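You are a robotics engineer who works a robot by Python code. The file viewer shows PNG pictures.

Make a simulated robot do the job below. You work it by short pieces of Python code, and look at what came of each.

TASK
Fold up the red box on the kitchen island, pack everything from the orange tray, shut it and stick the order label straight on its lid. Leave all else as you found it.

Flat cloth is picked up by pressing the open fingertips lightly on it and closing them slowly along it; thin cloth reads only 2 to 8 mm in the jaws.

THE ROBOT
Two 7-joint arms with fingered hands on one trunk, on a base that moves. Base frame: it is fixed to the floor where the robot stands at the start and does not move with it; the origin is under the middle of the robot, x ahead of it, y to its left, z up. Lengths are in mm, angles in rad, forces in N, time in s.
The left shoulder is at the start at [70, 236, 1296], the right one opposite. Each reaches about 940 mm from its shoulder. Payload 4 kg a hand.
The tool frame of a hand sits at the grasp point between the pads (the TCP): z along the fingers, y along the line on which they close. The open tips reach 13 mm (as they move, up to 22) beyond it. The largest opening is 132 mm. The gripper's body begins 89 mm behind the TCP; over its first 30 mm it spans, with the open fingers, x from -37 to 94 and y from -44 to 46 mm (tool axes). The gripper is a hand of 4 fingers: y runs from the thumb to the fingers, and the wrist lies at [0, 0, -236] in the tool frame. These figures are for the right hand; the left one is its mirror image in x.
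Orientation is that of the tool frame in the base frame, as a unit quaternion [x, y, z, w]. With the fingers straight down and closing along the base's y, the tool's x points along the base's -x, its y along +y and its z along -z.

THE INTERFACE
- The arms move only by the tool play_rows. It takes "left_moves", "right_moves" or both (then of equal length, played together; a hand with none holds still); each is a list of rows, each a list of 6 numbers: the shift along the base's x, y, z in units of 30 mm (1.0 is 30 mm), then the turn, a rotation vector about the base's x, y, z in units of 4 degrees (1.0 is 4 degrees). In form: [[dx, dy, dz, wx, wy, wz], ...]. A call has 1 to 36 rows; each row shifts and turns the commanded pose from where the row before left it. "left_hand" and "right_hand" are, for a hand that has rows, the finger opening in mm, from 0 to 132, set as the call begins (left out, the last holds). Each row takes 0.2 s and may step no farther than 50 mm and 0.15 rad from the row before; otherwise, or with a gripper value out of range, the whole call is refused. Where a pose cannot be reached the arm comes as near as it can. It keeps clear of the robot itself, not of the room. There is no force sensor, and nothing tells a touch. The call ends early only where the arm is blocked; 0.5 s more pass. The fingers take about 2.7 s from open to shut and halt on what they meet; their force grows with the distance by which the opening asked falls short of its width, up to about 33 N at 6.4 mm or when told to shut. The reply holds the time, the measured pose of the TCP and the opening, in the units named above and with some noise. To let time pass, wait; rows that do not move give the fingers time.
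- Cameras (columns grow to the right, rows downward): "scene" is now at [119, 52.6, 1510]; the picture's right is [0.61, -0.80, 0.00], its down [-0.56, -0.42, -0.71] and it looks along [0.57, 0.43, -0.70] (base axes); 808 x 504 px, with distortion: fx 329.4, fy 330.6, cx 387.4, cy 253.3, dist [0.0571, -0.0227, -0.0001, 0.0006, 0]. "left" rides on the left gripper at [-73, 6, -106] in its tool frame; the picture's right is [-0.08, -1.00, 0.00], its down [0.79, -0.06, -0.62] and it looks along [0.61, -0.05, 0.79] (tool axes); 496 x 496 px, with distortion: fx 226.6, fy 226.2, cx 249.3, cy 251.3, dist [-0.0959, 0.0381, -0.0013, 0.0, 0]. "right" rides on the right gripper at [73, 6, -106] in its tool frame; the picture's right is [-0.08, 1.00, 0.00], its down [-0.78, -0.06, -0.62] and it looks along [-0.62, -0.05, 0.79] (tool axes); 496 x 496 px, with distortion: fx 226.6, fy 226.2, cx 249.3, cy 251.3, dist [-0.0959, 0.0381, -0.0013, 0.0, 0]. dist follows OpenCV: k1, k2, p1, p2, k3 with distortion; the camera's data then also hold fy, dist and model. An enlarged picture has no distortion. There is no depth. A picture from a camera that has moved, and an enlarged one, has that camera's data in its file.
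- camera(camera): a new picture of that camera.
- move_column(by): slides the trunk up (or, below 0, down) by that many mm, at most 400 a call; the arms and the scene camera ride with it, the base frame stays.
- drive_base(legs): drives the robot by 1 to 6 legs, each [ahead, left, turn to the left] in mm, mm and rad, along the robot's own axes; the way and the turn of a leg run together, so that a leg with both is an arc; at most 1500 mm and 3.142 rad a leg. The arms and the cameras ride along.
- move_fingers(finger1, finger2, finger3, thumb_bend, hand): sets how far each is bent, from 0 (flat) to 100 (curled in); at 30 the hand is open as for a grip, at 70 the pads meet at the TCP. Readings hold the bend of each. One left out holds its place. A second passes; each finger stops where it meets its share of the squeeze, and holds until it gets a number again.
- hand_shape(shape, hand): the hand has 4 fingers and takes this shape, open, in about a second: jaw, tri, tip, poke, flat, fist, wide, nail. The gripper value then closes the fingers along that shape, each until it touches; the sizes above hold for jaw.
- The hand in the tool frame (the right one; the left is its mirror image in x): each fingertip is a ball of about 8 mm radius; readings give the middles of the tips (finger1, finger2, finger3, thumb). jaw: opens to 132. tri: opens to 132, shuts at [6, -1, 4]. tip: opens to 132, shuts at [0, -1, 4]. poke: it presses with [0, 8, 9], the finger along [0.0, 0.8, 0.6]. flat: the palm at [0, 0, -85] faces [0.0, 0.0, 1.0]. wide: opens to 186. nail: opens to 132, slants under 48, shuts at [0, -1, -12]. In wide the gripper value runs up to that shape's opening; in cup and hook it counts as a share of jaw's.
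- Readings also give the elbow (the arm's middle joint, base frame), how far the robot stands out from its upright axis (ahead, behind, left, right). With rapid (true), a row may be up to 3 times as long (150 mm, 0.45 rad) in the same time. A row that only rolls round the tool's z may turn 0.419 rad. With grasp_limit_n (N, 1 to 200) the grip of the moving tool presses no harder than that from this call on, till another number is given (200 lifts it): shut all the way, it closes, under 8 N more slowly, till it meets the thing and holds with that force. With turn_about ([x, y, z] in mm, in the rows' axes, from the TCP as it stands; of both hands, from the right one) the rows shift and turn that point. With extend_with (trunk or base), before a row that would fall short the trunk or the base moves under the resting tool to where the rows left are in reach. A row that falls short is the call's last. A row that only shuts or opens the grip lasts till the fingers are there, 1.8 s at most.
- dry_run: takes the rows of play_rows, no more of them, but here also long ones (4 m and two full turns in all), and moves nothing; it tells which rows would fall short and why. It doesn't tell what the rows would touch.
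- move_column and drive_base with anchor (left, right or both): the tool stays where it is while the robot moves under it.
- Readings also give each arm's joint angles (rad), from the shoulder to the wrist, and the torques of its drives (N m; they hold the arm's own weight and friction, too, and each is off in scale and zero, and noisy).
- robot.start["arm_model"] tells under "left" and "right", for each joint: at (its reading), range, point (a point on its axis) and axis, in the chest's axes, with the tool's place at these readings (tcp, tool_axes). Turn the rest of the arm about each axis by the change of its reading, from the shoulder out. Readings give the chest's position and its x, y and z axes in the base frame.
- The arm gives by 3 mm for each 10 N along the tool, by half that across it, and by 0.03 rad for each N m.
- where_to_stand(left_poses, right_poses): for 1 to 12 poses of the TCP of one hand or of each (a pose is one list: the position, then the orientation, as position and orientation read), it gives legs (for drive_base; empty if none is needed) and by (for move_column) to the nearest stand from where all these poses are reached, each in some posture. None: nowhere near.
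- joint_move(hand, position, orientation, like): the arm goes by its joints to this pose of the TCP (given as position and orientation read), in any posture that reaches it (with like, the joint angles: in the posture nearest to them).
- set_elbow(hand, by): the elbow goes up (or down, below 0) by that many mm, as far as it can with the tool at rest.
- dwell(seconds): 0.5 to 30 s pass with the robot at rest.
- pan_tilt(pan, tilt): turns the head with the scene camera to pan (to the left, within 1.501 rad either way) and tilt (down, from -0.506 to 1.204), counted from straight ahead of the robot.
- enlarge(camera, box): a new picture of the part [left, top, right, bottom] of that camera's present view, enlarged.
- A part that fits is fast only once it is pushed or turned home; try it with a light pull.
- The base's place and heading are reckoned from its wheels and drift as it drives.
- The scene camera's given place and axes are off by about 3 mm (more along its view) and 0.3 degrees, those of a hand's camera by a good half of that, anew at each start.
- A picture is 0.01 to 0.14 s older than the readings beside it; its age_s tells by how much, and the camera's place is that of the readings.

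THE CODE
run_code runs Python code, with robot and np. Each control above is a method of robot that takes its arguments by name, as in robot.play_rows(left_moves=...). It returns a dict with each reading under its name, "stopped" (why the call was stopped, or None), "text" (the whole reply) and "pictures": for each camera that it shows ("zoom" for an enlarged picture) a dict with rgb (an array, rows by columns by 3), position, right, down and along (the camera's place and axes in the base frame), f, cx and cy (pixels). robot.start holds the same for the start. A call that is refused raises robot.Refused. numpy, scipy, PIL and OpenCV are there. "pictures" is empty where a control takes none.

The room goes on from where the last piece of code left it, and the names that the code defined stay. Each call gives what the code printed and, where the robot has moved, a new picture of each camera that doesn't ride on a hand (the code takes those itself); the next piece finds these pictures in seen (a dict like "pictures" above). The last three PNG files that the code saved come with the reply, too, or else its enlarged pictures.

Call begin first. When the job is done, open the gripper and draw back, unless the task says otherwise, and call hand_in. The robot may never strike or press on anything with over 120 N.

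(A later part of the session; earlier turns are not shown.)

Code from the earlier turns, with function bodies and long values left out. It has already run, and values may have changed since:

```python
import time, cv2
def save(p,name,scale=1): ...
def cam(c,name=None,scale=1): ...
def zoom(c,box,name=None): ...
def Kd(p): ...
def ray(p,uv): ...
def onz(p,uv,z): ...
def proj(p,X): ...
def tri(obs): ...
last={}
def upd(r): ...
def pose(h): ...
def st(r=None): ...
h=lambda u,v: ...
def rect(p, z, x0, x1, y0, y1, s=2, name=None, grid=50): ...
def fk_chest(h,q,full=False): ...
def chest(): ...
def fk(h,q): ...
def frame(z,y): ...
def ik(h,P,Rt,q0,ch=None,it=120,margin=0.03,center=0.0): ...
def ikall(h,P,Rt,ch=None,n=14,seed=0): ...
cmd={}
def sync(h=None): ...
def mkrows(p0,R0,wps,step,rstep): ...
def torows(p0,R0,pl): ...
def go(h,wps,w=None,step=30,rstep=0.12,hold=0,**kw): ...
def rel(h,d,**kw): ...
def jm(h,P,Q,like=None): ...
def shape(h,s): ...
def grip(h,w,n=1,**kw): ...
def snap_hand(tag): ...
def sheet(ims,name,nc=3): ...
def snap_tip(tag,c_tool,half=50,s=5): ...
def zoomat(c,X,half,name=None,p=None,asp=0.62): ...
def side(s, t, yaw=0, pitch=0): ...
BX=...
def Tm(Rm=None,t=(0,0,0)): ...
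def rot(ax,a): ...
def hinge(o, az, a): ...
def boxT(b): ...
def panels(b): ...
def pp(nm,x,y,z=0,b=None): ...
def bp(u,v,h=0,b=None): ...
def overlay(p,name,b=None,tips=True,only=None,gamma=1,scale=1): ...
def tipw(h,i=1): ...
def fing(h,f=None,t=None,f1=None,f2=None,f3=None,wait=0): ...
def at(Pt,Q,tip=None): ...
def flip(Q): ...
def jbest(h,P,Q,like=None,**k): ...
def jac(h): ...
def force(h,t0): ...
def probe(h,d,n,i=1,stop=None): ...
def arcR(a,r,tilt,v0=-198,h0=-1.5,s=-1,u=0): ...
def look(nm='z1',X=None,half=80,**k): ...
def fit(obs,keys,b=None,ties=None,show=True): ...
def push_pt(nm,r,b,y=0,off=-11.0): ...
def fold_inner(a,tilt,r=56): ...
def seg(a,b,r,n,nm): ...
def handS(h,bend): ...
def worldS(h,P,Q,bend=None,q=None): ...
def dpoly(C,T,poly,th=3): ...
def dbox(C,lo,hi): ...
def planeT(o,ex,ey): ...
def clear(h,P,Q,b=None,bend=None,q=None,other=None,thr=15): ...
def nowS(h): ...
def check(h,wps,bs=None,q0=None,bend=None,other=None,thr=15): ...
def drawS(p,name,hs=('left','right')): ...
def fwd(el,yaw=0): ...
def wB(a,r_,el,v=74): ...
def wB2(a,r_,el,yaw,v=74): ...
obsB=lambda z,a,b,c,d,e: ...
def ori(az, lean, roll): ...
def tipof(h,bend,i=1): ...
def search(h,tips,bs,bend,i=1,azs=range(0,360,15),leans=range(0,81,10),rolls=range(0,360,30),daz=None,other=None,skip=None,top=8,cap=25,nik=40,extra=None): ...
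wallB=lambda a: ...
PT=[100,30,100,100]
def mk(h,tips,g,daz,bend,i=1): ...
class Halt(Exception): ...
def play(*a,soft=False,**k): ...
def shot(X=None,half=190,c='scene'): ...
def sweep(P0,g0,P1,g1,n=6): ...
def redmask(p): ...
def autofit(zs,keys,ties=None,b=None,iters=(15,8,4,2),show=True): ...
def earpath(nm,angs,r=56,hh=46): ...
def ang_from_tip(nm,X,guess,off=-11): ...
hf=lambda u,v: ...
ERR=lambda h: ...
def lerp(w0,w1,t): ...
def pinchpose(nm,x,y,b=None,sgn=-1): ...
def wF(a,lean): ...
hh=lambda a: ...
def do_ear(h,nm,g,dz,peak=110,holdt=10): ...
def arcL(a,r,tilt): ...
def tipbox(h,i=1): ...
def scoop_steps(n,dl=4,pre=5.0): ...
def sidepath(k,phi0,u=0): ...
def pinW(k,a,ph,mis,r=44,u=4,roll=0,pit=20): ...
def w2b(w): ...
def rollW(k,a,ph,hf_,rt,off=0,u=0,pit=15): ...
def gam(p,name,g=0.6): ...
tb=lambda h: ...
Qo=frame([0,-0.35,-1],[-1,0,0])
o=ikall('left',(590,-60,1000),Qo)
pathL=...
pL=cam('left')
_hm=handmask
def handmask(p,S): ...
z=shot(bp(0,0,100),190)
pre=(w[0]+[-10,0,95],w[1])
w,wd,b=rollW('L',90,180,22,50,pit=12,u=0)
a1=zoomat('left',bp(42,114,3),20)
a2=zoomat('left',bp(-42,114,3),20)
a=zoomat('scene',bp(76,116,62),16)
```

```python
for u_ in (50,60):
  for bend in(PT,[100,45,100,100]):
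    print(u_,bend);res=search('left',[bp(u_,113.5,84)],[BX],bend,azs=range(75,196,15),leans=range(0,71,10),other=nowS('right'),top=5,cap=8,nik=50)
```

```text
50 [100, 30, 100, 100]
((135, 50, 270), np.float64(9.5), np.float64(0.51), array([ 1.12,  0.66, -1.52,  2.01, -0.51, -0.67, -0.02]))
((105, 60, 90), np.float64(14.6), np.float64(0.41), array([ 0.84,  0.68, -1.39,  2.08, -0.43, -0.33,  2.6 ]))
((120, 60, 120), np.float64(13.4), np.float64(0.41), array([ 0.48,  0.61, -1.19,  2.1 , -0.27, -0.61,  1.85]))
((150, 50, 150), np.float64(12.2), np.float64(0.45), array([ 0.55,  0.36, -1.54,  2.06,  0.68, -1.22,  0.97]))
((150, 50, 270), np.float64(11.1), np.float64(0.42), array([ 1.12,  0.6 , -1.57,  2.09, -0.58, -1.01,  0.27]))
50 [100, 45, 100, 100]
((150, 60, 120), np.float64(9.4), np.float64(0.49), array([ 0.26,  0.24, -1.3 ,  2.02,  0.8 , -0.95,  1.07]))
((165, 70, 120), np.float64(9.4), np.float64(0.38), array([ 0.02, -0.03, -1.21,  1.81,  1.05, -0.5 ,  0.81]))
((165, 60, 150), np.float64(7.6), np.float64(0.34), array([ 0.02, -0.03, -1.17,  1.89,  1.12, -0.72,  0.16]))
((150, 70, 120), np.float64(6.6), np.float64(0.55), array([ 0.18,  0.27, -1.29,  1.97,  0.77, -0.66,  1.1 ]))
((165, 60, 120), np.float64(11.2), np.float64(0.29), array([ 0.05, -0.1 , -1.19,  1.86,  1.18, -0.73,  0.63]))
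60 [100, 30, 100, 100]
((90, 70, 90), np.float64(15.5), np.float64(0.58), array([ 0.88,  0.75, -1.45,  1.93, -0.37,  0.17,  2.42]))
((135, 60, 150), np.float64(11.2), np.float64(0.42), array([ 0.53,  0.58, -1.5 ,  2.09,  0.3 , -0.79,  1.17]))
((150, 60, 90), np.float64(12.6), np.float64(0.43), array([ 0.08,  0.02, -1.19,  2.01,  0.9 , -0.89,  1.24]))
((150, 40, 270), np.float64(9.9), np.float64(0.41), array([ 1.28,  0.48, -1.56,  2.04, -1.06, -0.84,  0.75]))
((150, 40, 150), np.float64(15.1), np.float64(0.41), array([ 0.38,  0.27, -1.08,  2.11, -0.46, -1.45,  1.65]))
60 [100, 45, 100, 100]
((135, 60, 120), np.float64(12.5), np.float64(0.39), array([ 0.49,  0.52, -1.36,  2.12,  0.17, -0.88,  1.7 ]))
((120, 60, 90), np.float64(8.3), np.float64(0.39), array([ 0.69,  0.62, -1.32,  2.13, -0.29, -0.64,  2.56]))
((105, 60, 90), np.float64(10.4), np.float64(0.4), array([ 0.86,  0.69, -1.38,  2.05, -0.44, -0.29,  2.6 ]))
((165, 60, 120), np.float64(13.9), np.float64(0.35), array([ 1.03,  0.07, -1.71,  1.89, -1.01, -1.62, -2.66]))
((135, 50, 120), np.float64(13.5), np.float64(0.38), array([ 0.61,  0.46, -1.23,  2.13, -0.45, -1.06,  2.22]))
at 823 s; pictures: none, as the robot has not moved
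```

```python
go('left',(np.array([560,-40,1020.]),ori(120,45,270)),quiet=True)
fing('left',t=100,wait=2);fing('left',f1=100,f2=30,f3=100,wait=2)
gT=(135,50,270);tp=tipof('left',PT)
wT=[at(bp(53,113,h_),ori(*gT),tp) for h_ in(125,95,80)]
check('left',wT,bend=PT,thr=20,other=nowS('right'))
go('left',wT[:2],step=20);sync('left');go('left',wT[1],quiet=True)
grip('right',0,n=2,grasp_limit_n=8,quiet=True)
print(tb('left')[1])
a=zoomat('scene',bp(55,114,70),30);gam(a,'z1',0.7)
a=zoomat('left',bp(53,114,73),70);overlay(a,'l1',gamma=0.7)
```

```text
left bend [30.0, 30.0, 30.0, 100.0] [[-23.8, 74.2, 4.8], [0.4, 74.1, 5.2], [23.0, 73.6, 5.2], [-0.8, 25.7, -41.4]]
left bend [96.0, 30.0, 96.0, 100.0] [[-22.8, -22.6, -34.8], [0.4, 74.1, 5.2], [22.5, -22.4, -35.7], [0.3, 27.6, -35.9]]
0 [ 622. -228.  992.] ik0/0.00 [ 1.21  0.66 -1.49  2.06 -0.65 -0.67  0.14] m0.45 | other:palm/f2tip:-16 other:palm/f2m:-10
1 [ 622. -228.  962.] ik0/0.00 [ 1.15  0.66 -1.53  2.02 -0.54 -0.67  0.03] m0.49 | other:palm/f2m:3 L1/f2tip:12 L2/f2tip:14 L/f2tip:15 eFL/f2tip:18
2 [ 622. -228.  947.] ik0/0.00 [ 1.12  0.66 -1.55  2.   -0.49 -0.67 -0.02] m0.51 | L1/f2tip:-2 L2/f2tip:-1 L/f2tip:2 eFL/f2tip:4 F/cam:10 other:palm/f3p:12
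t=836.0 stopped=None
 left p=[621.1, -227.5, 961.9] y=[-0.71 -0.7  -0.  ] z=[ 0.54 -0.54 -0.65] w=38.4 fingers
 right p=[622.1, -288.1, 891.6] y=[ 0.02 -1.   -0.09] z=[ 0.2   0.09 -0.97] w=11.2 jaw
   left err [-0.6  0.6  0.4] [ 0.3  0.2 -0.2] q [ 1.17  0.66 -1.53  2.04 -0.56 -0.68  0.06]
[ 54.2 115.4  96.8]
at 838 s; pictures: scene, z1.png, l1.png
```

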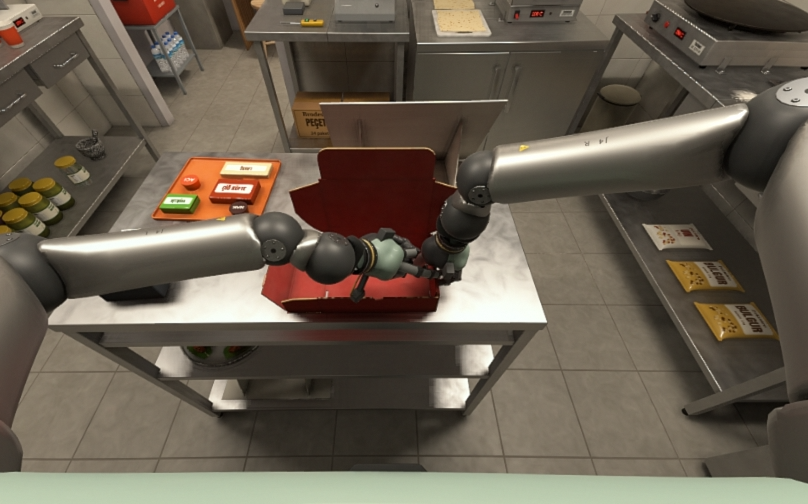

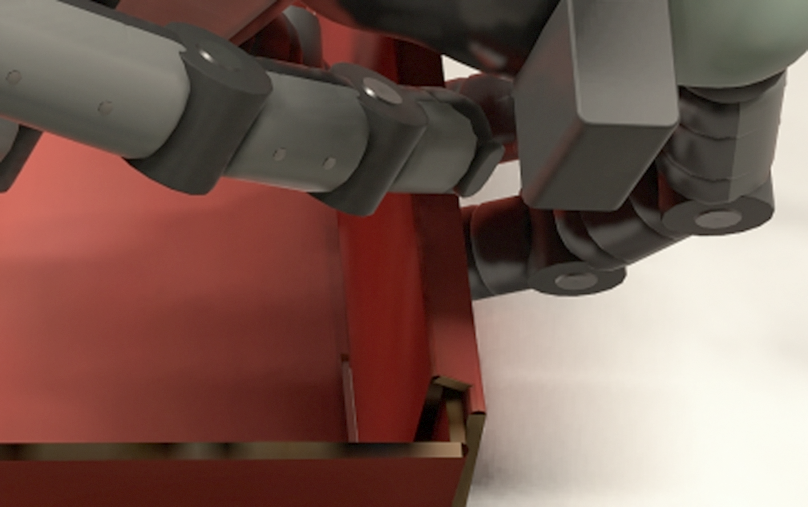

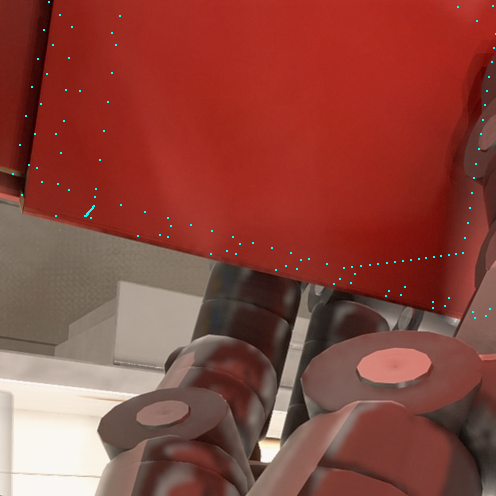

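```python
t0=np.array(last['left_joint torques'])
for h_ in(88,85,82,79,76,73):
    go('left',at(bp(55,113.5,h_),ori(*gT),tp),step=5,quiet=True);print(h_,tb('left')[1],ERR('left'),force('left',t0).round(1),last['right_grip_width'])
a=zoomat('scene',bp(65,114,55),22);gam(a,'z1',0.7)
a=zoomat('left',bp(42,114,3),45);gam(a,'l1',0.6)
```

```text
88 [ 56.6 116.1  88.8] [-0.4 -1.2  1. ] [-1.   1.8  2. ] 10.0
85 [ 56.4 116.9  86.4] [-0.2 -2.   1.6] [ 1.6 -1.3 -0.9] 10.0
82 [ 56.8 116.   83.4] [-0.6 -1.   1.4] [ 1.4 -1.6  0.5] 10.0
79 [ 54.8 114.6  81.1] [ 0.7 -1.7  1.8] [-0.4  0.1  3.7] 10.0
76 [ 55.5 115.4  80.3] [-0.  -2.5  3.6] [ 0.5 -1.   7.2] 9.3
73 [ 56.7 114.2  80.5] [ 0.1 -1.4  5.6] [-0.3 -1.4  9.7] 9.2
at 842 s; pictures: scene, z1.png, l1.png
```

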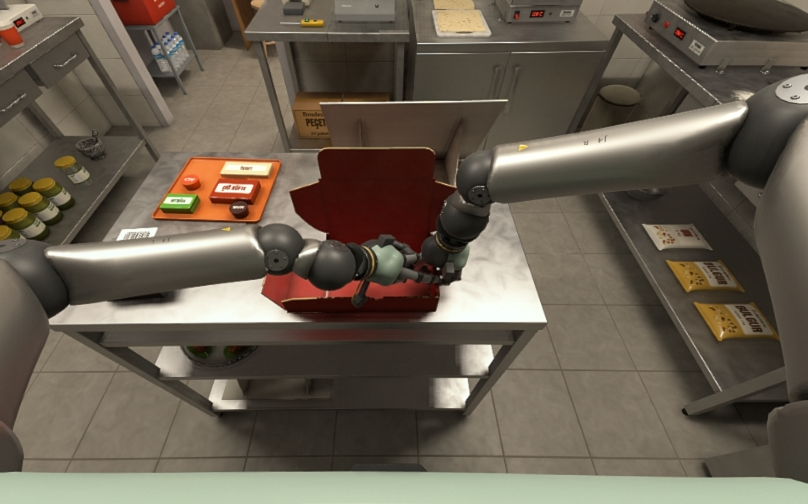

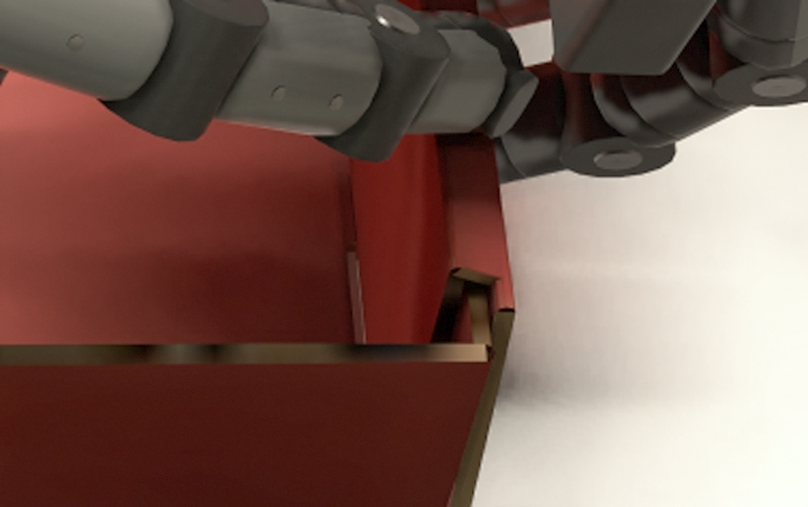

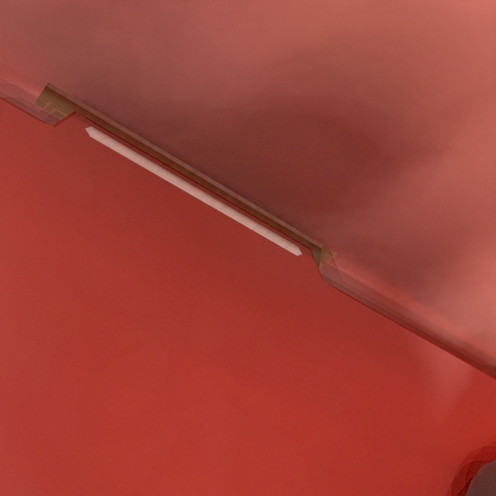

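```python
import inspect
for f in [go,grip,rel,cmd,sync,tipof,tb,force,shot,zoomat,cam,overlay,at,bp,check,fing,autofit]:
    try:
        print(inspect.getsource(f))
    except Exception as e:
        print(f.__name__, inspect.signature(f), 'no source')
print(BX)
print(st())
```

```text
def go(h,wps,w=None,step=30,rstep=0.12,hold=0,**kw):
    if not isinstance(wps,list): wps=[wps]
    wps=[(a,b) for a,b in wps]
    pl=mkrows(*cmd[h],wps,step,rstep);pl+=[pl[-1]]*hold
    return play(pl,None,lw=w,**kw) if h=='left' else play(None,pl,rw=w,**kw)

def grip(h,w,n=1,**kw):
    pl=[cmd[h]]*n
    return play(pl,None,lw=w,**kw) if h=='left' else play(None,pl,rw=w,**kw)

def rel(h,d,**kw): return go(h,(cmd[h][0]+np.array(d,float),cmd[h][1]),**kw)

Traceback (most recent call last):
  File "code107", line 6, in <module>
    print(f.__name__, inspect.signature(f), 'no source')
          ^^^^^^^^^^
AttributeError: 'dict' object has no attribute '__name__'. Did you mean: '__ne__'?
at 842 s; pictures: none, as the robot has not moved
```

```python
st()
print(tb('left'),tb('right'))
```

```text
t=842.0 stopped=None
 left p=[619.8, -230.1, 945.1] y=[-0.71 -0.71  0.02] z=[ 0.54 -0.56 -0.63] w=38.7 fingers
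 right p=[621.8, -288.0, 891.5] y=[ 0.02 -1.   -0.09] z=[ 0.2   0.09 -0.97] w=9.2 jaw
[array([21.5, 10.9, 91.5]), array([ 56.7, 114.2,  80.5]), array([  0.8,  31.1, 126.7]), array([ 44.5,  56.9, 107.1])] [array([-19.5, 129.6,  28.2]), array([  2.8, 128.3,  22.8]), array([ 24.6, 128.6,  18.2]), array([  3.2, 106. ,  26.3])]
at 842 s; pictures: none, as the robot has not moved
```

```python
z=zoomat('scene',bp(0,112,35),60);gam(z,'z0',0.7)
p=cam('left');gam(p,'z1',0.7)
p=cam('right');gam(p,'z2',0.7)
print(cmd['left'][0],pose('left')[0],last['left_joint torques'])
```

```text
[ 619.746 -228.659  939.514] [ 619.8 -230.1  945.1] [13.96, 3.21, 4.05, 1.97, -0.92, -0.69, -0.52]
at 842 s; pictures: z0.png, z1.png, z2.png
```

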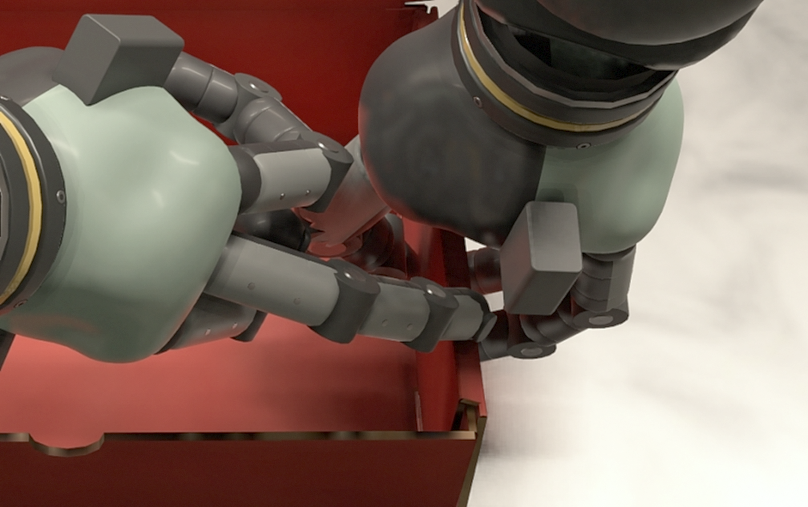

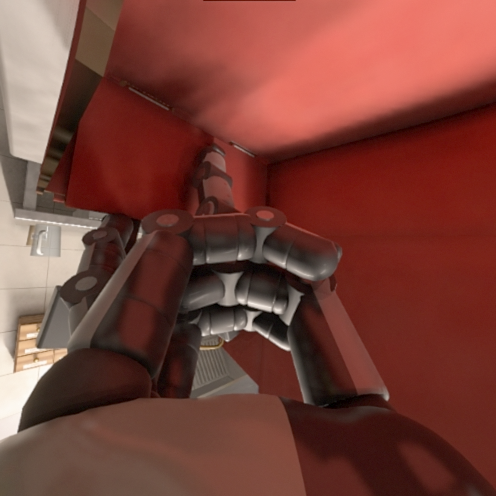

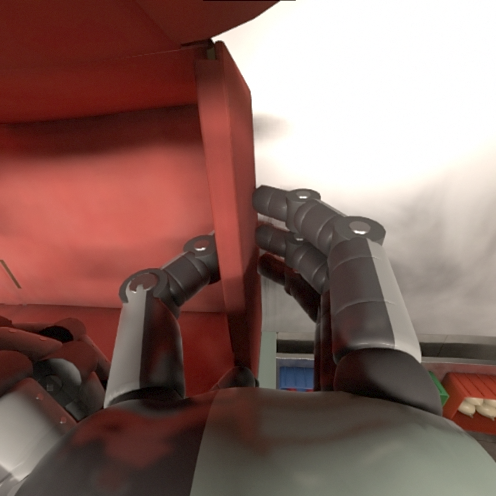

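```python
z=zoom('left',[100,50,190,140]);gam(z,'z0',0.6)
z=zoom('left',[205,105,295,195]);gam(z,'z1',0.6)
z=zoomat('scene',bp(50,112,20),28);gam(z,'z2',0.6)
```

```text
at 842 s; pictures: z0.png, z1.png, z2.png
```

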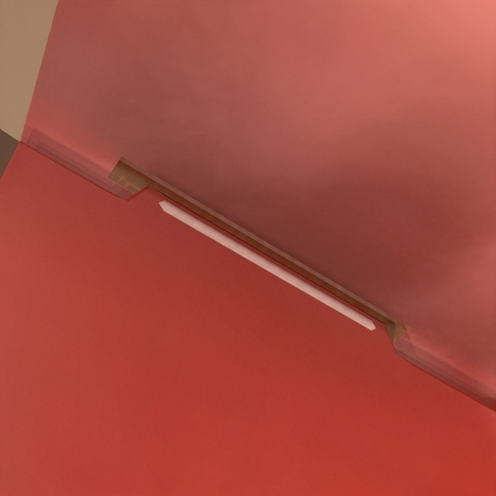

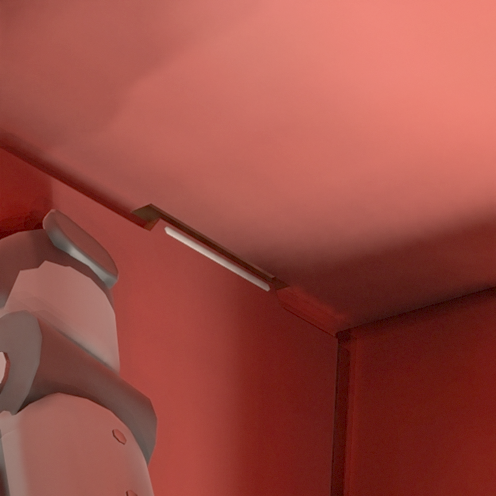

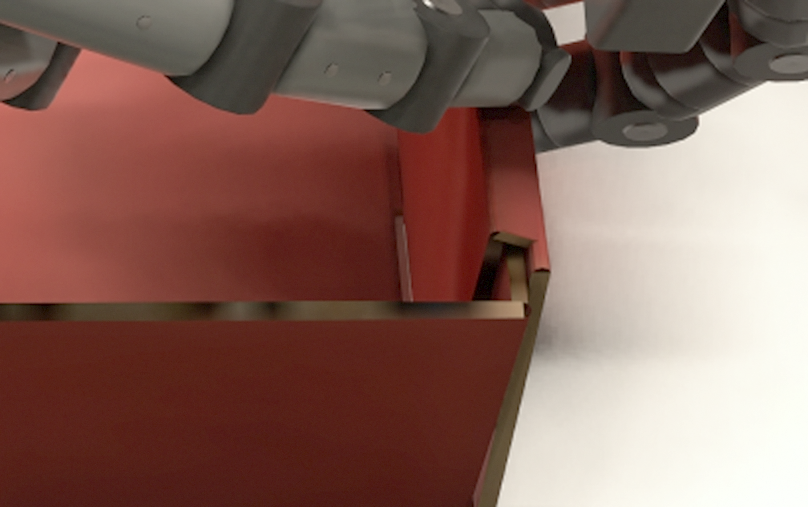

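```python
z=zoomat('scene',pp('R2',70,45,0),30);gam(z,'z0',0.7)
z=zoomat('scene',pp('R2',40,0,0),90);gam(z,'z1',0.7)
z=zoomat('scene',bp(45,-112,0),30);gam(z,'z2',0.7)
```

```text
at 842 s; pictures: z0.png, z1.png, z2.png
```

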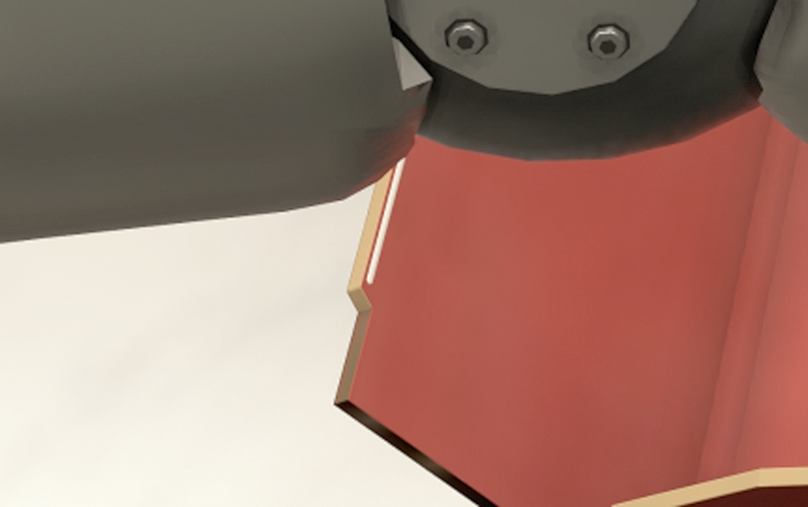

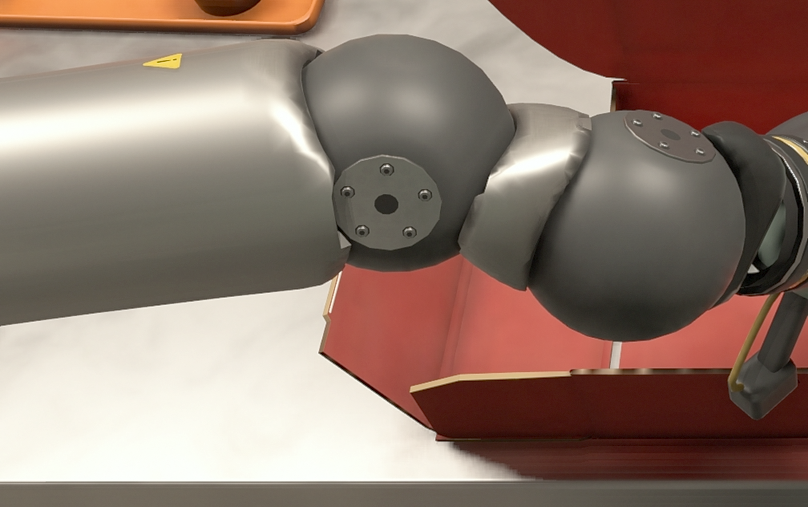

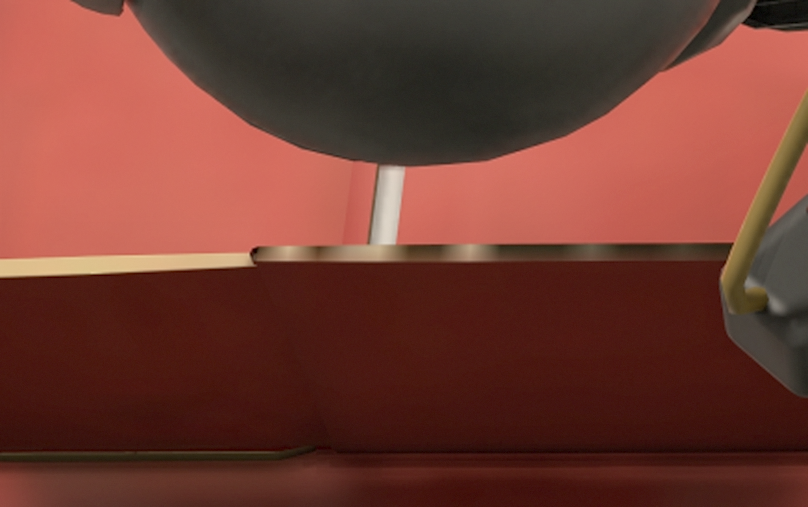

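```python
t0l=np.array(last['left_joint torques']);t0r=np.array(last['right_joint torques'])
pl=[(cmd['left'][0]+[0,0,-d],cmd['left'][1]) for d in (1.5,3,4.5,4.5)]
pr=[(cmd['right'][0]+[0,0,-d],cmd['right'][1]) for d in (1.5,3,4,4)]
play(pl,pr,soft=True)
print(force('left',t0l).round(1),force('right',t0r).round(1));print(tb('left')[1],tb('right'),last['left_bend'])
z=zoom('left',[100,50,190,140]);gam(z,'z0',0.6)
z=zoom('left',[205,105,295,195]);gam(z,'z1',0.6)
z=zoomat('scene',bp(50,112,40),28);gam(z,'z2',0.6)
```

```text
t=843.3 stopped=None
 left p=[621.4, -231.6, 943.2] y=[-0.7  -0.71  0.03] z=[ 0.54 -0.56 -0.63] w=38.4 fingers
 right p=[622.9, -287.7, 888.2] y=[ 0.02 -1.   -0.09] z=[ 0.2   0.09 -0.97] w=9.2 jaw
   left err [ 1.7 -2.9  8.2] [-1.7  0.5  0.2] q [ 1.14  0.66 -1.57  2.01 -0.45 -0.66 -0.01]
   right err [-1.4 -0.2  3. ] [-0.3  0.2  0.1] q [ 1.72  0.45 -2.11  1.78 -0.94 -0.13 -1.86]
[3.2 0.1 1.6] [-1.6 -0.4  4.4]
[ 55.4 116.9  79.2] [array([-20.6, 129.3,  24.9]), array([  1.7, 128. ,  19.4]), array([ 23.5, 128.3,  14.8]), array([  2.1, 105.7,  23.1])] [100.0, 28.0, 100.0, 100.0]
at 843 s; pictures: scene, z0.png, z1.png, z2.png
```

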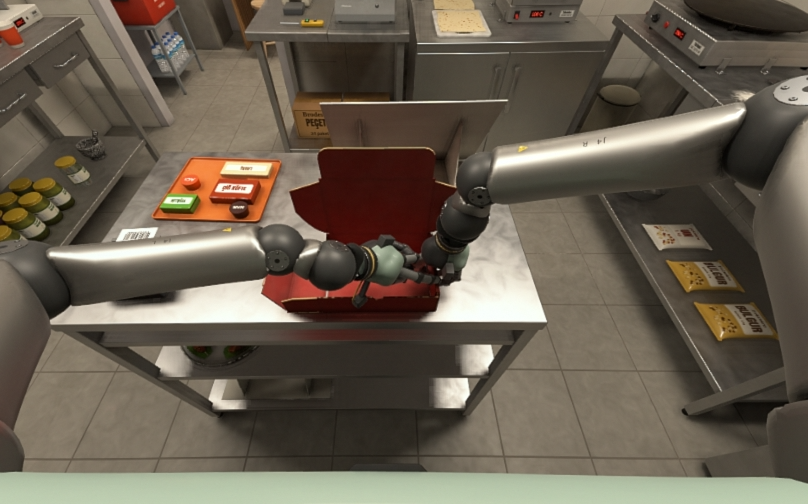

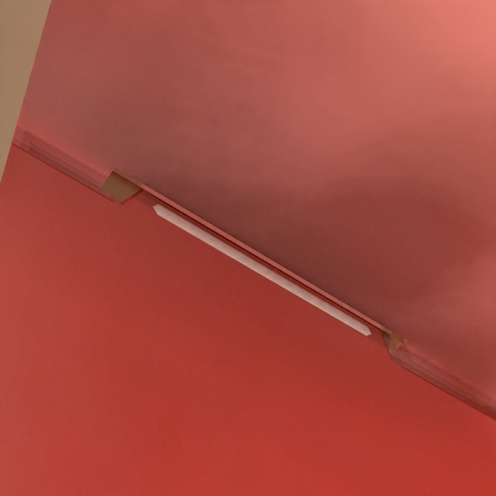

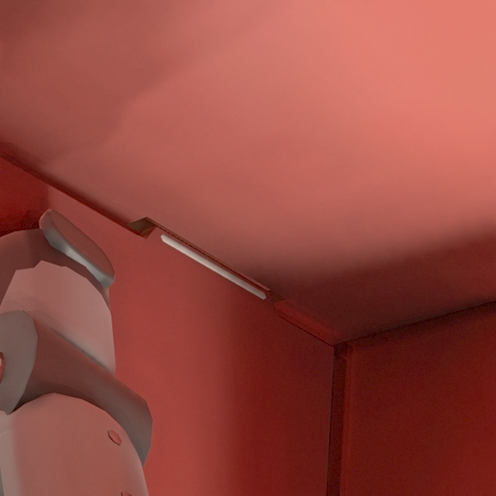

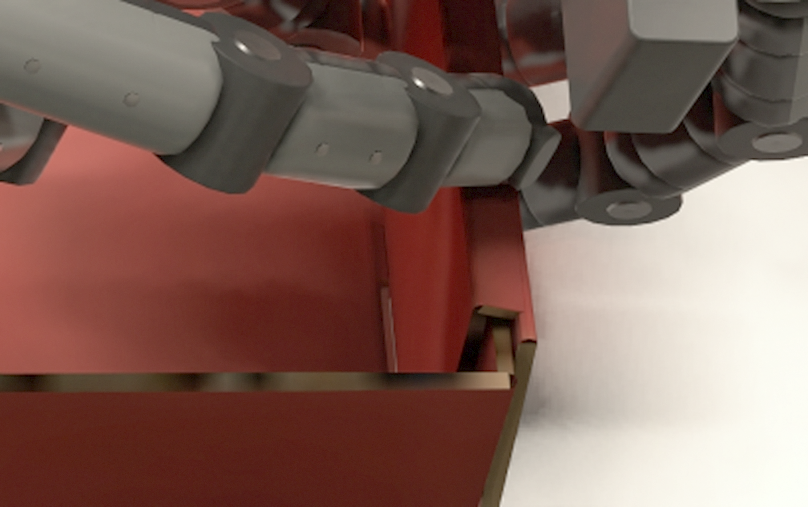

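```python
pl=[(cmd['left'][0]+[-0.3*d,0.7*d,-d],cmd['left'][1]) for d in (1.5,3,4.5,4.5)]
pr=[(cmd['right'][0]+[0,0,-d],cmd['right'][1]) for d in (1.5,3,3.5,3.5)]
play(pl,pr,soft=True)
upd(robot.dwell(seconds=3))
print(force('left',t0l).round(1),force('right',t0r).round(1));print(tb('left')[1],tb('right'),last['left_bend'])
z=zoom('left',[100,50,190,140]);gam(z,'z0',0.6)
z=zoom('left',[205,105,295,195]);gam(z,'z1',0.6)
z=zoomat('scene',bp(50,112,40),28);gam(z,'z2',0.6)
```

```text
t=844.6 stopped=None
 left p=[619.7, -229.3, 940.6] y=[-0.7  -0.72  0.04] z=[ 0.54 -0.56 -0.63] w=37.9 fingers
 right p=[624.3, -288.7, 886.9] y=[ 0.02 -1.   -0.09] z=[ 0.2   0.1  -0.97] w=10.4 jaw
   left err [ 1.3 -3.8 10.1] [-2.3  0.8  0.8] q [ 1.12  0.67 -1.58  2.01 -0.43 -0.66 -0.01]
   right err [-0.  -1.2  5.2] [-0.2  0.1  0.2] q [ 1.71  0.45 -2.11  1.77 -0.93 -0.14 -1.87]
[ 0.4 -0.8  8.2] [-2.5 -0.2  7.2]
[ 56.2 114.8  78.8] [array([-22.4, 129.3,  23.2]), array([  0.4, 129. ,  17.7]), array([ 23.6, 129.3,  14.1]), array([  0.8, 106.8,  21.4])] [100.0, 30.0, 100.0, 100.0]
at 848 s; pictures: scene, z0.png, z1.png, z2.png
```

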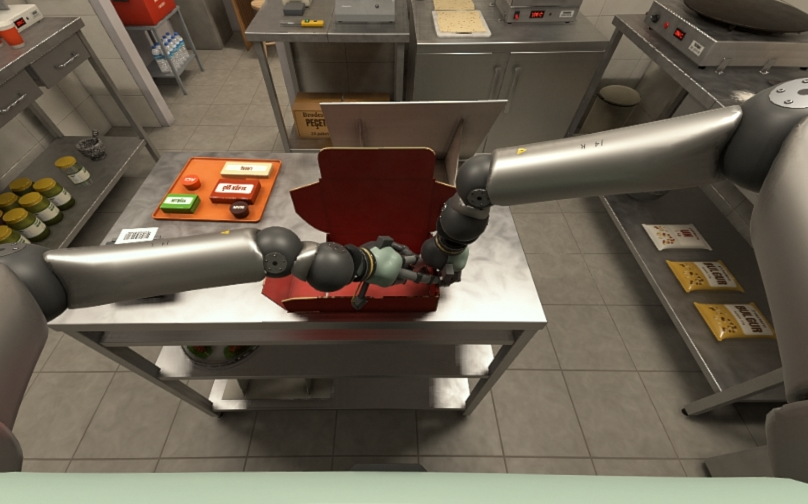

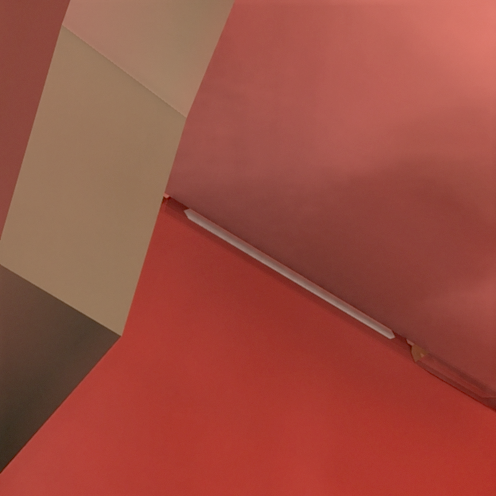

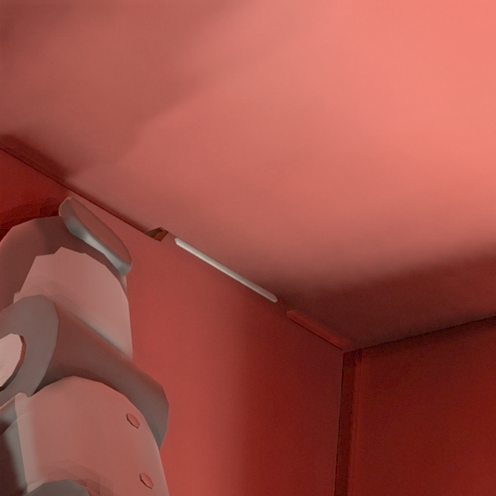

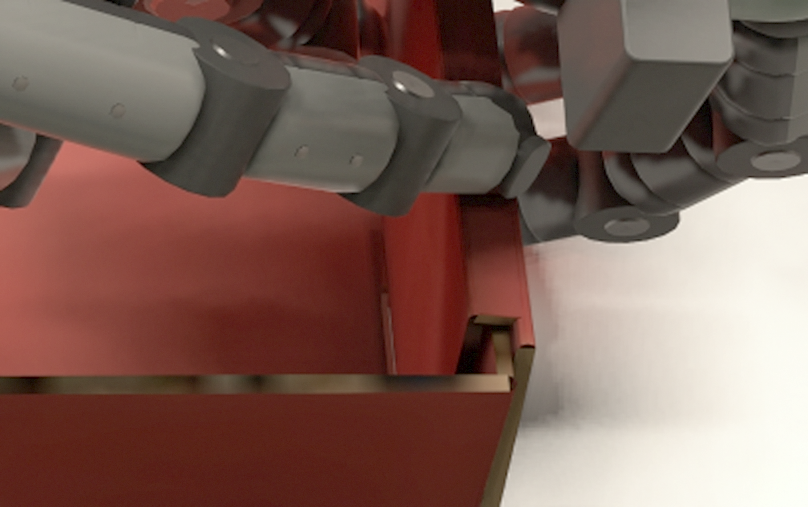

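```python
print(clear('left',*pose('left'),None,last['left_bend'],np.array(last['left_joint angles']),None,15))
pl=[(cmd['left'][0]+[0,0.5*d,-d],cmd['left'][1]) for d in (1,2,2)]
pr=[(cmd['right'][0]+[0,0,-d],cmd['right'][1]) for d in (1,2,2)]
play(pl,pr,soft=True)
upd(robot.dwell(seconds=15))
print(force('left',t0l).round(1),force('right',t0r).round(1));print(tb('left')[1],tb('right'),last['left_bend'])
z=zoom('left',[205,105,295,195]);gam(z,'z1',0.6)
z=zoomat('scene',bp(50,-10,60),70);gam(z,'z2',0.6)
grip('right',24,n=4)
print(tb('right'))
z=zoom('left',[205,105,295,195]);gam(z,'z0',0.6)
```

```text
L1/f2tip:-4 L2/f2tip:-2 L/f2tip:-0 eFL/f2tip:2 F/cam:7
t=848.7 stopped=None
 left p=[619.0, -229.8, 942.2] y=[-0.7  -0.71  0.05] z=[ 0.53 -0.57 -0.62] w=37.9 fingers
 right p=[622.0, -288.6, 884.1] y=[ 0.02 -1.   -0.09] z=[ 0.21  0.1  -0.97] w=10.3 jaw
   left err [ 0.6 -5.3 13.7] [-2.8  1.   0.5] q [ 1.12  0.68 -1.57  2.01 -0.42 -0.65 -0.02]
   right err [-2.3 -1.1  4.4] [-0.2 -0.   0.1] q [ 1.71  0.44 -2.11  1.77 -0.93 -0.14 -1.87]
[ 3.3 -1.6  8.8] [-1.7 -0.   4.3]
[ 57.  115.   78.3] [array([-20. , 128.3,  18.7]), array([  2.6, 128.1,  13.8]), array([ 25.4, 129.1,   9.5]), array([  3. , 105.8,  17.5])] [100.0, 28.0, 100.0, 100.0]
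t=866.8 stopped=None
 left p=[619.1, -229.2, 939.8] y=[-0.7  -0.71  0.04] z=[ 0.54 -0.56 -0.63] w=37.8 fingers
 right p=[622.6, -287.8, 879.2] y=[ 0.02 -1.   -0.09] z=[ 0.2   0.09 -0.98] w=23.0 jaw
   right err [-1.7 -0.3 -0.5] [-0.3  0.3  0.1] q [ 1.7   0.44 -2.11  1.76 -0.93 -0.14 -1.87]
[array([-20.2, 138.8,  13.2]), array([  1.9, 138.4,   9.1]), array([ 24.3, 136.8,   4.7]), array([ 1.9, 96.7, 14.1])]
at 867 s; pictures: scene, z1.png, z2.png, z0.png
```

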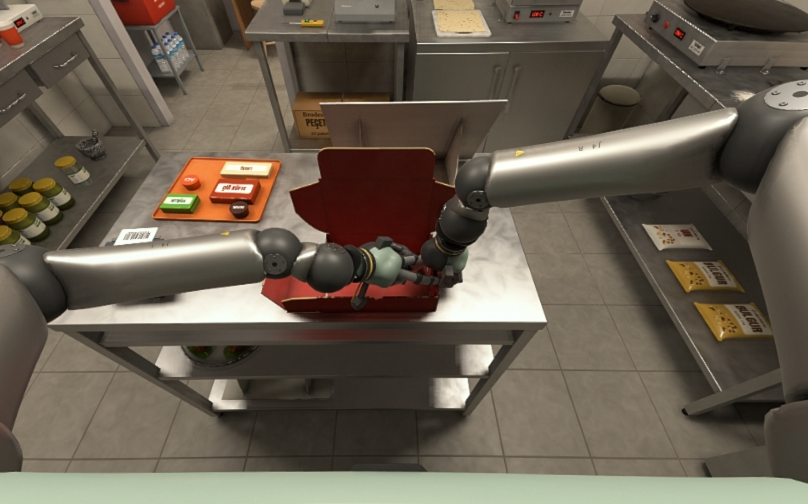

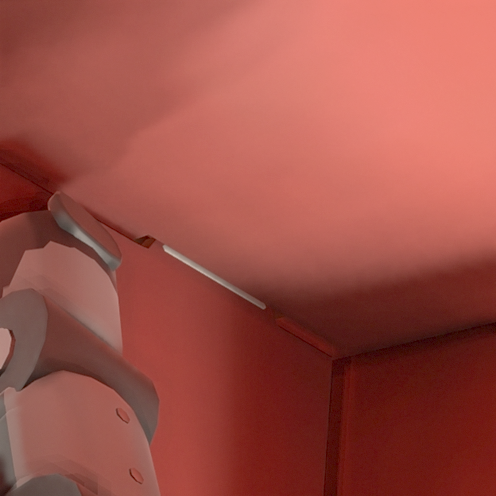

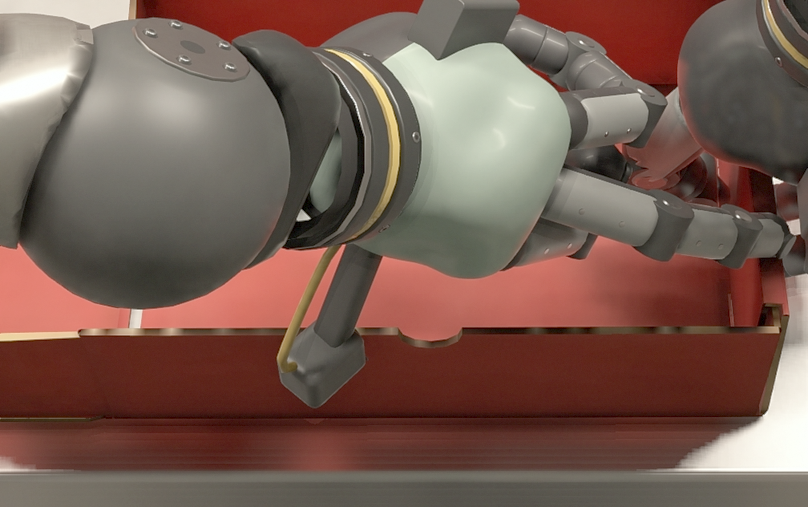

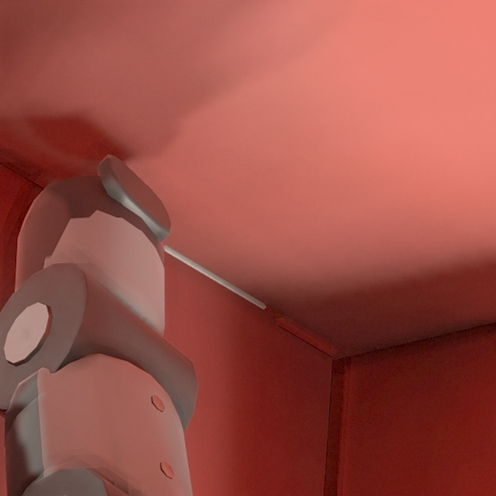

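```python
rel('right',[0,0,8],step=4,quiet=True)
upd(robot.dwell(seconds=10))
rel('left',[0,-2,10],step=3,quiet=True)
z=zoomat('left',bp(-45,112,0),45);gam(z,'z0',0.6)
rel('left',[0,0,10],step=3,quiet=True)
upd(robot.dwell(seconds=2))
print(tb('left')[1],tb('right'))
z=zoomat('left',bp(-45,112,0),45);gam(z,'z1',0.6)
z=zoomat('scene',bp(50,112,40),28);gam(z,'z2',0.6)
```

```text
[ 51.5 109.   83. ] [array([-20.4, 138.8,  20.7]), array([  1.7, 138.4,  16.6]), array([ 23.4, 138. ,  12.1]), array([ 1.7, 96.7, 21.6])]
at 882 s; pictures: scene, z0.png, z1.png, z2.png
```

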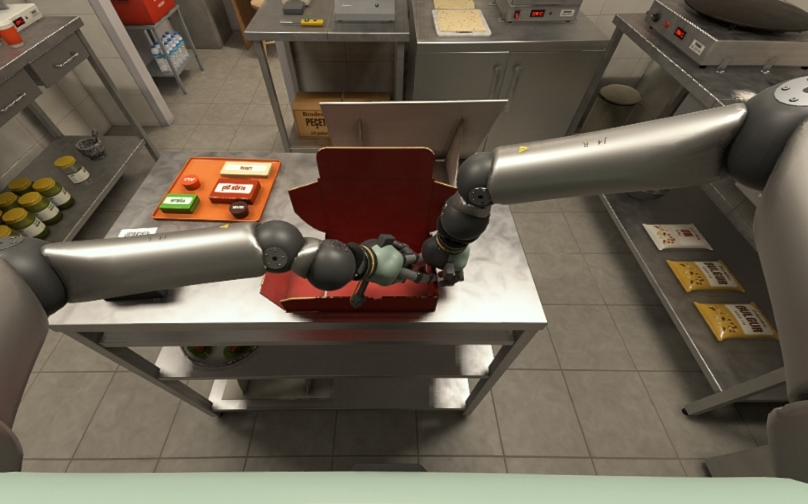

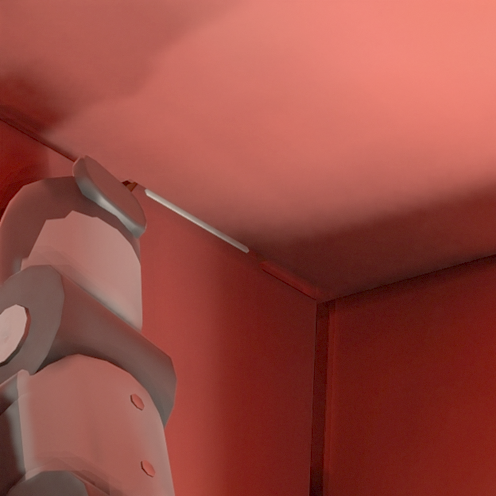

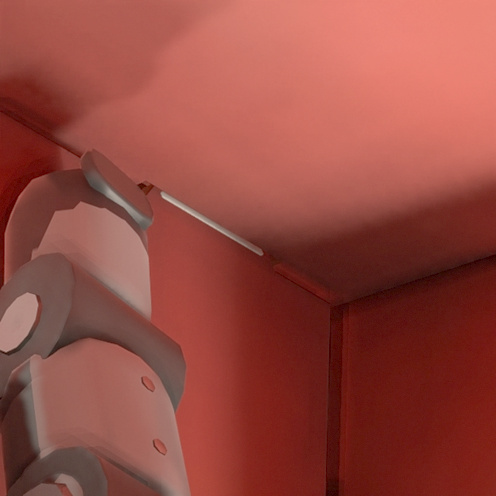

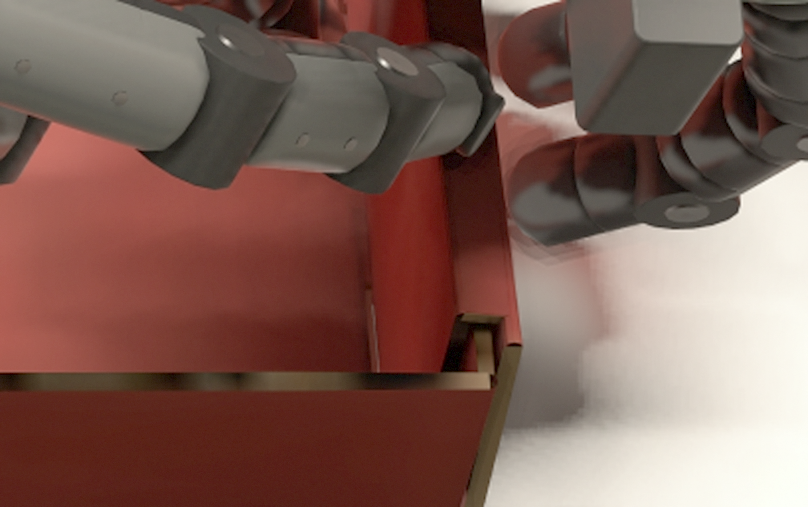

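```python
rel('left',[0,0,8],step=4,quiet=True)
W=[(cmd['left'][0]+np.array(d),cmd['left'][1]) for d in ([-12,14,8],[-30,40,25],[-50,90,60])]
check('left',W,bend=PT,other=nowS('right'))
go('left',W[:2],step=10,quiet=True)
upd(robot.dwell(seconds=2))
z=zoomat('left',bp(0,112,0),80);gam(z,'z1',0.6)
z=zoomat('scene',bp(30,100,40),50);gam(z,'z2',0.6)
```

```text
0 [ 606. -213.  965.] ik0/0.00 [ 1.17  0.72 -1.55  2.1  -0.54 -0.68  0.05] m0.41 | other:palm/f2tip:14
1 [ 588. -187.  982.] ik0/0.00 [ 1.18  0.82 -1.53  2.21 -0.57 -0.68  0.09] m0.31 | 
2 [ 568. -137. 1017.] ik0/0.00 [ 1.24  1.   -1.49  2.35 -0.65 -0.59  0.15] m0.16 |
at 887 s; pictures: scene, z1.png, z2.png
```

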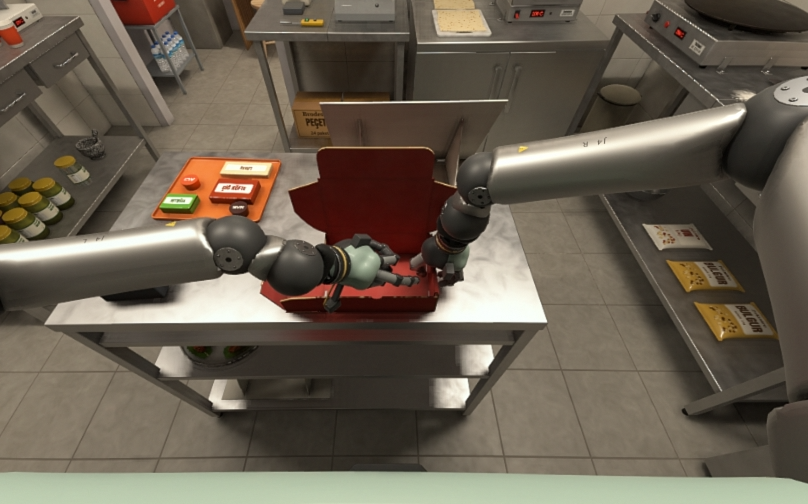

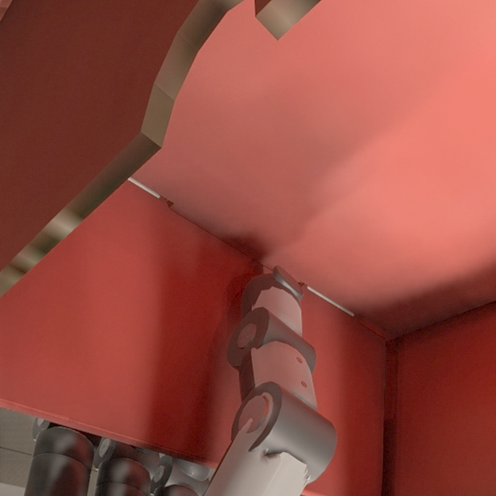

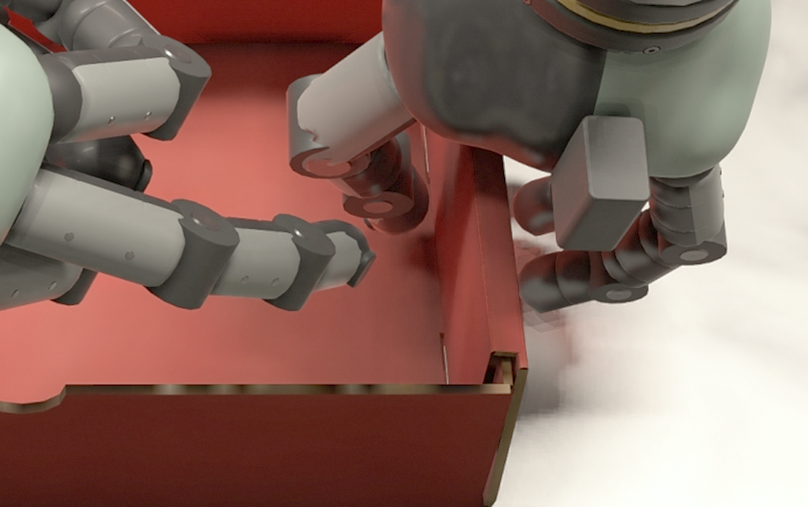

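```python
go('left',[W[2],(W[2][0]+[0,110,30],W[2][1])],step=20,quiet=True)
grip('right',45,n=3)
Wr=[(cmd['right'][0]+np.array(d),cmd['right'][1]) for d in ([0,2,40],[-5,2,80],[-20,0,120],[-40,-40,140])]
check('right',Wr,bend=last['right_bend'],other=nowS('left'))
```

```text
t=892.9 stopped=None
 left p=[568.2, -30.1, 1045.8] y=[-0.71 -0.71 -0.  ] z=[ 0.54 -0.54 -0.64] w=38.2 fingers
 right p=[622.7, -288.7, 888.3] y=[ 0.02 -1.   -0.09] z=[ 0.2   0.09 -0.98] w=43.2 jaw
   right err [-1.6 -1.2  0.6] [-0.3  0.3  0.2] q [ 1.72  0.45 -2.11  1.78 -0.93 -0.14 -1.86]
0 [ 624. -285.  928.] ik0/0.00 [ 1.78  0.46 -2.07  1.8  -0.99 -0.08 -1.84] m0.48 | dL/cam:8 L/f2tip:15
1 [ 619. -285.  968.] ik0/0.00 [ 1.86  0.48 -2.03  1.85 -1.04 -0.03 -1.8 ] m0.42 | 
2 [ 604. -287. 1008.] ik0/0.00 [ 1.94  0.51 -1.99  1.93 -1.1   0.02 -1.75] m0.36 | 
3 [ 584. -327. 1028.] ik0/0.00 [ 2.    0.64 -2.    2.05 -1.13  0.04 -1.77] m0.33 |
at 893 s; pictures: scene
```

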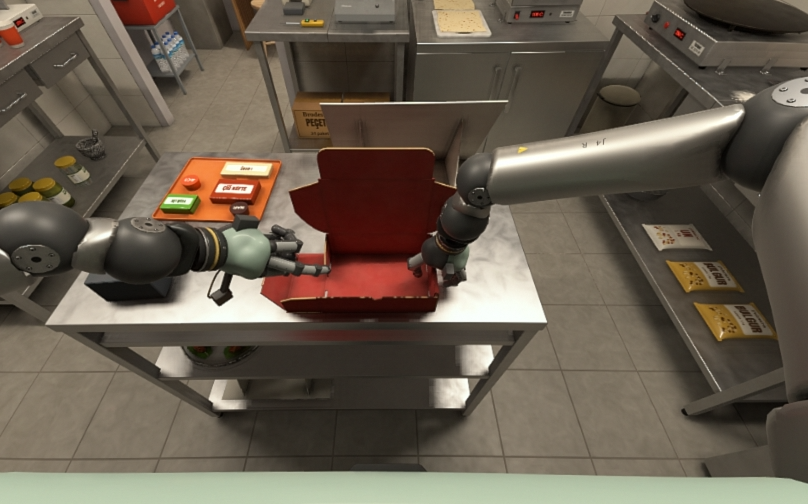

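```python
Wr=[(cmd['right'][0]+np.array(d),cmd['right'][1]) for d in ([-10,2,10],[-14,2,40],[-14,2,80],[-20,0,120],[-50,-60,150])]
go('right',Wr,step=12,quiet=True)
rel('left',[0,70,20],quiet=True)
z=shot(bp(0,-20,60),150)
BX['F']=87
autofit([z] if False else z,['x','y','yaw','F','B','lid','eFR','eBR','R','R1'],ties={'R2':'R1'}) if False else None
import inspect;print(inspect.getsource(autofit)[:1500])
overlay(z,'z0',gamma=0.8)
```

```text
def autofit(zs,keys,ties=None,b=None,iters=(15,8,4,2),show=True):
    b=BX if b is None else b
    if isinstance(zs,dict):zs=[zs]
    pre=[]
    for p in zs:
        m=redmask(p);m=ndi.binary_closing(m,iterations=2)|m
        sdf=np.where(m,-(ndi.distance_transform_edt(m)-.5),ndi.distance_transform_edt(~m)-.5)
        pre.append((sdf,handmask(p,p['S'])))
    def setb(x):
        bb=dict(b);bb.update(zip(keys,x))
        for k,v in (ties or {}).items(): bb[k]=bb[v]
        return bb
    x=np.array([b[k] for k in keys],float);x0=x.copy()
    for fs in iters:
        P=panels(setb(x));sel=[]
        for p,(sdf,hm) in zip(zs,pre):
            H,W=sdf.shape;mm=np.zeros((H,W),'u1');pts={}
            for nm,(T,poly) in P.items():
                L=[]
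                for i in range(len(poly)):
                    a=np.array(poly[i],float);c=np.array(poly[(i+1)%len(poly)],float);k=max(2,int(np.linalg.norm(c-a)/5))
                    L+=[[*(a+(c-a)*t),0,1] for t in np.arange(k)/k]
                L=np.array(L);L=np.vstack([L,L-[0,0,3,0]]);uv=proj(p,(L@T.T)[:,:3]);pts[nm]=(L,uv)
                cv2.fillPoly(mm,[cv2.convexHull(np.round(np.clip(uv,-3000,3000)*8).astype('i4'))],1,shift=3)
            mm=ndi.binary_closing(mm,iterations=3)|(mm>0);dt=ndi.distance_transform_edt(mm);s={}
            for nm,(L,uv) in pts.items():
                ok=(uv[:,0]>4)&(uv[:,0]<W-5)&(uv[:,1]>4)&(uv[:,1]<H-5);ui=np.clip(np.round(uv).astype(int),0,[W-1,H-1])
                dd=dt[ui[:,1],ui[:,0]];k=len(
at 899 s; pictures: scene, z0.png
```

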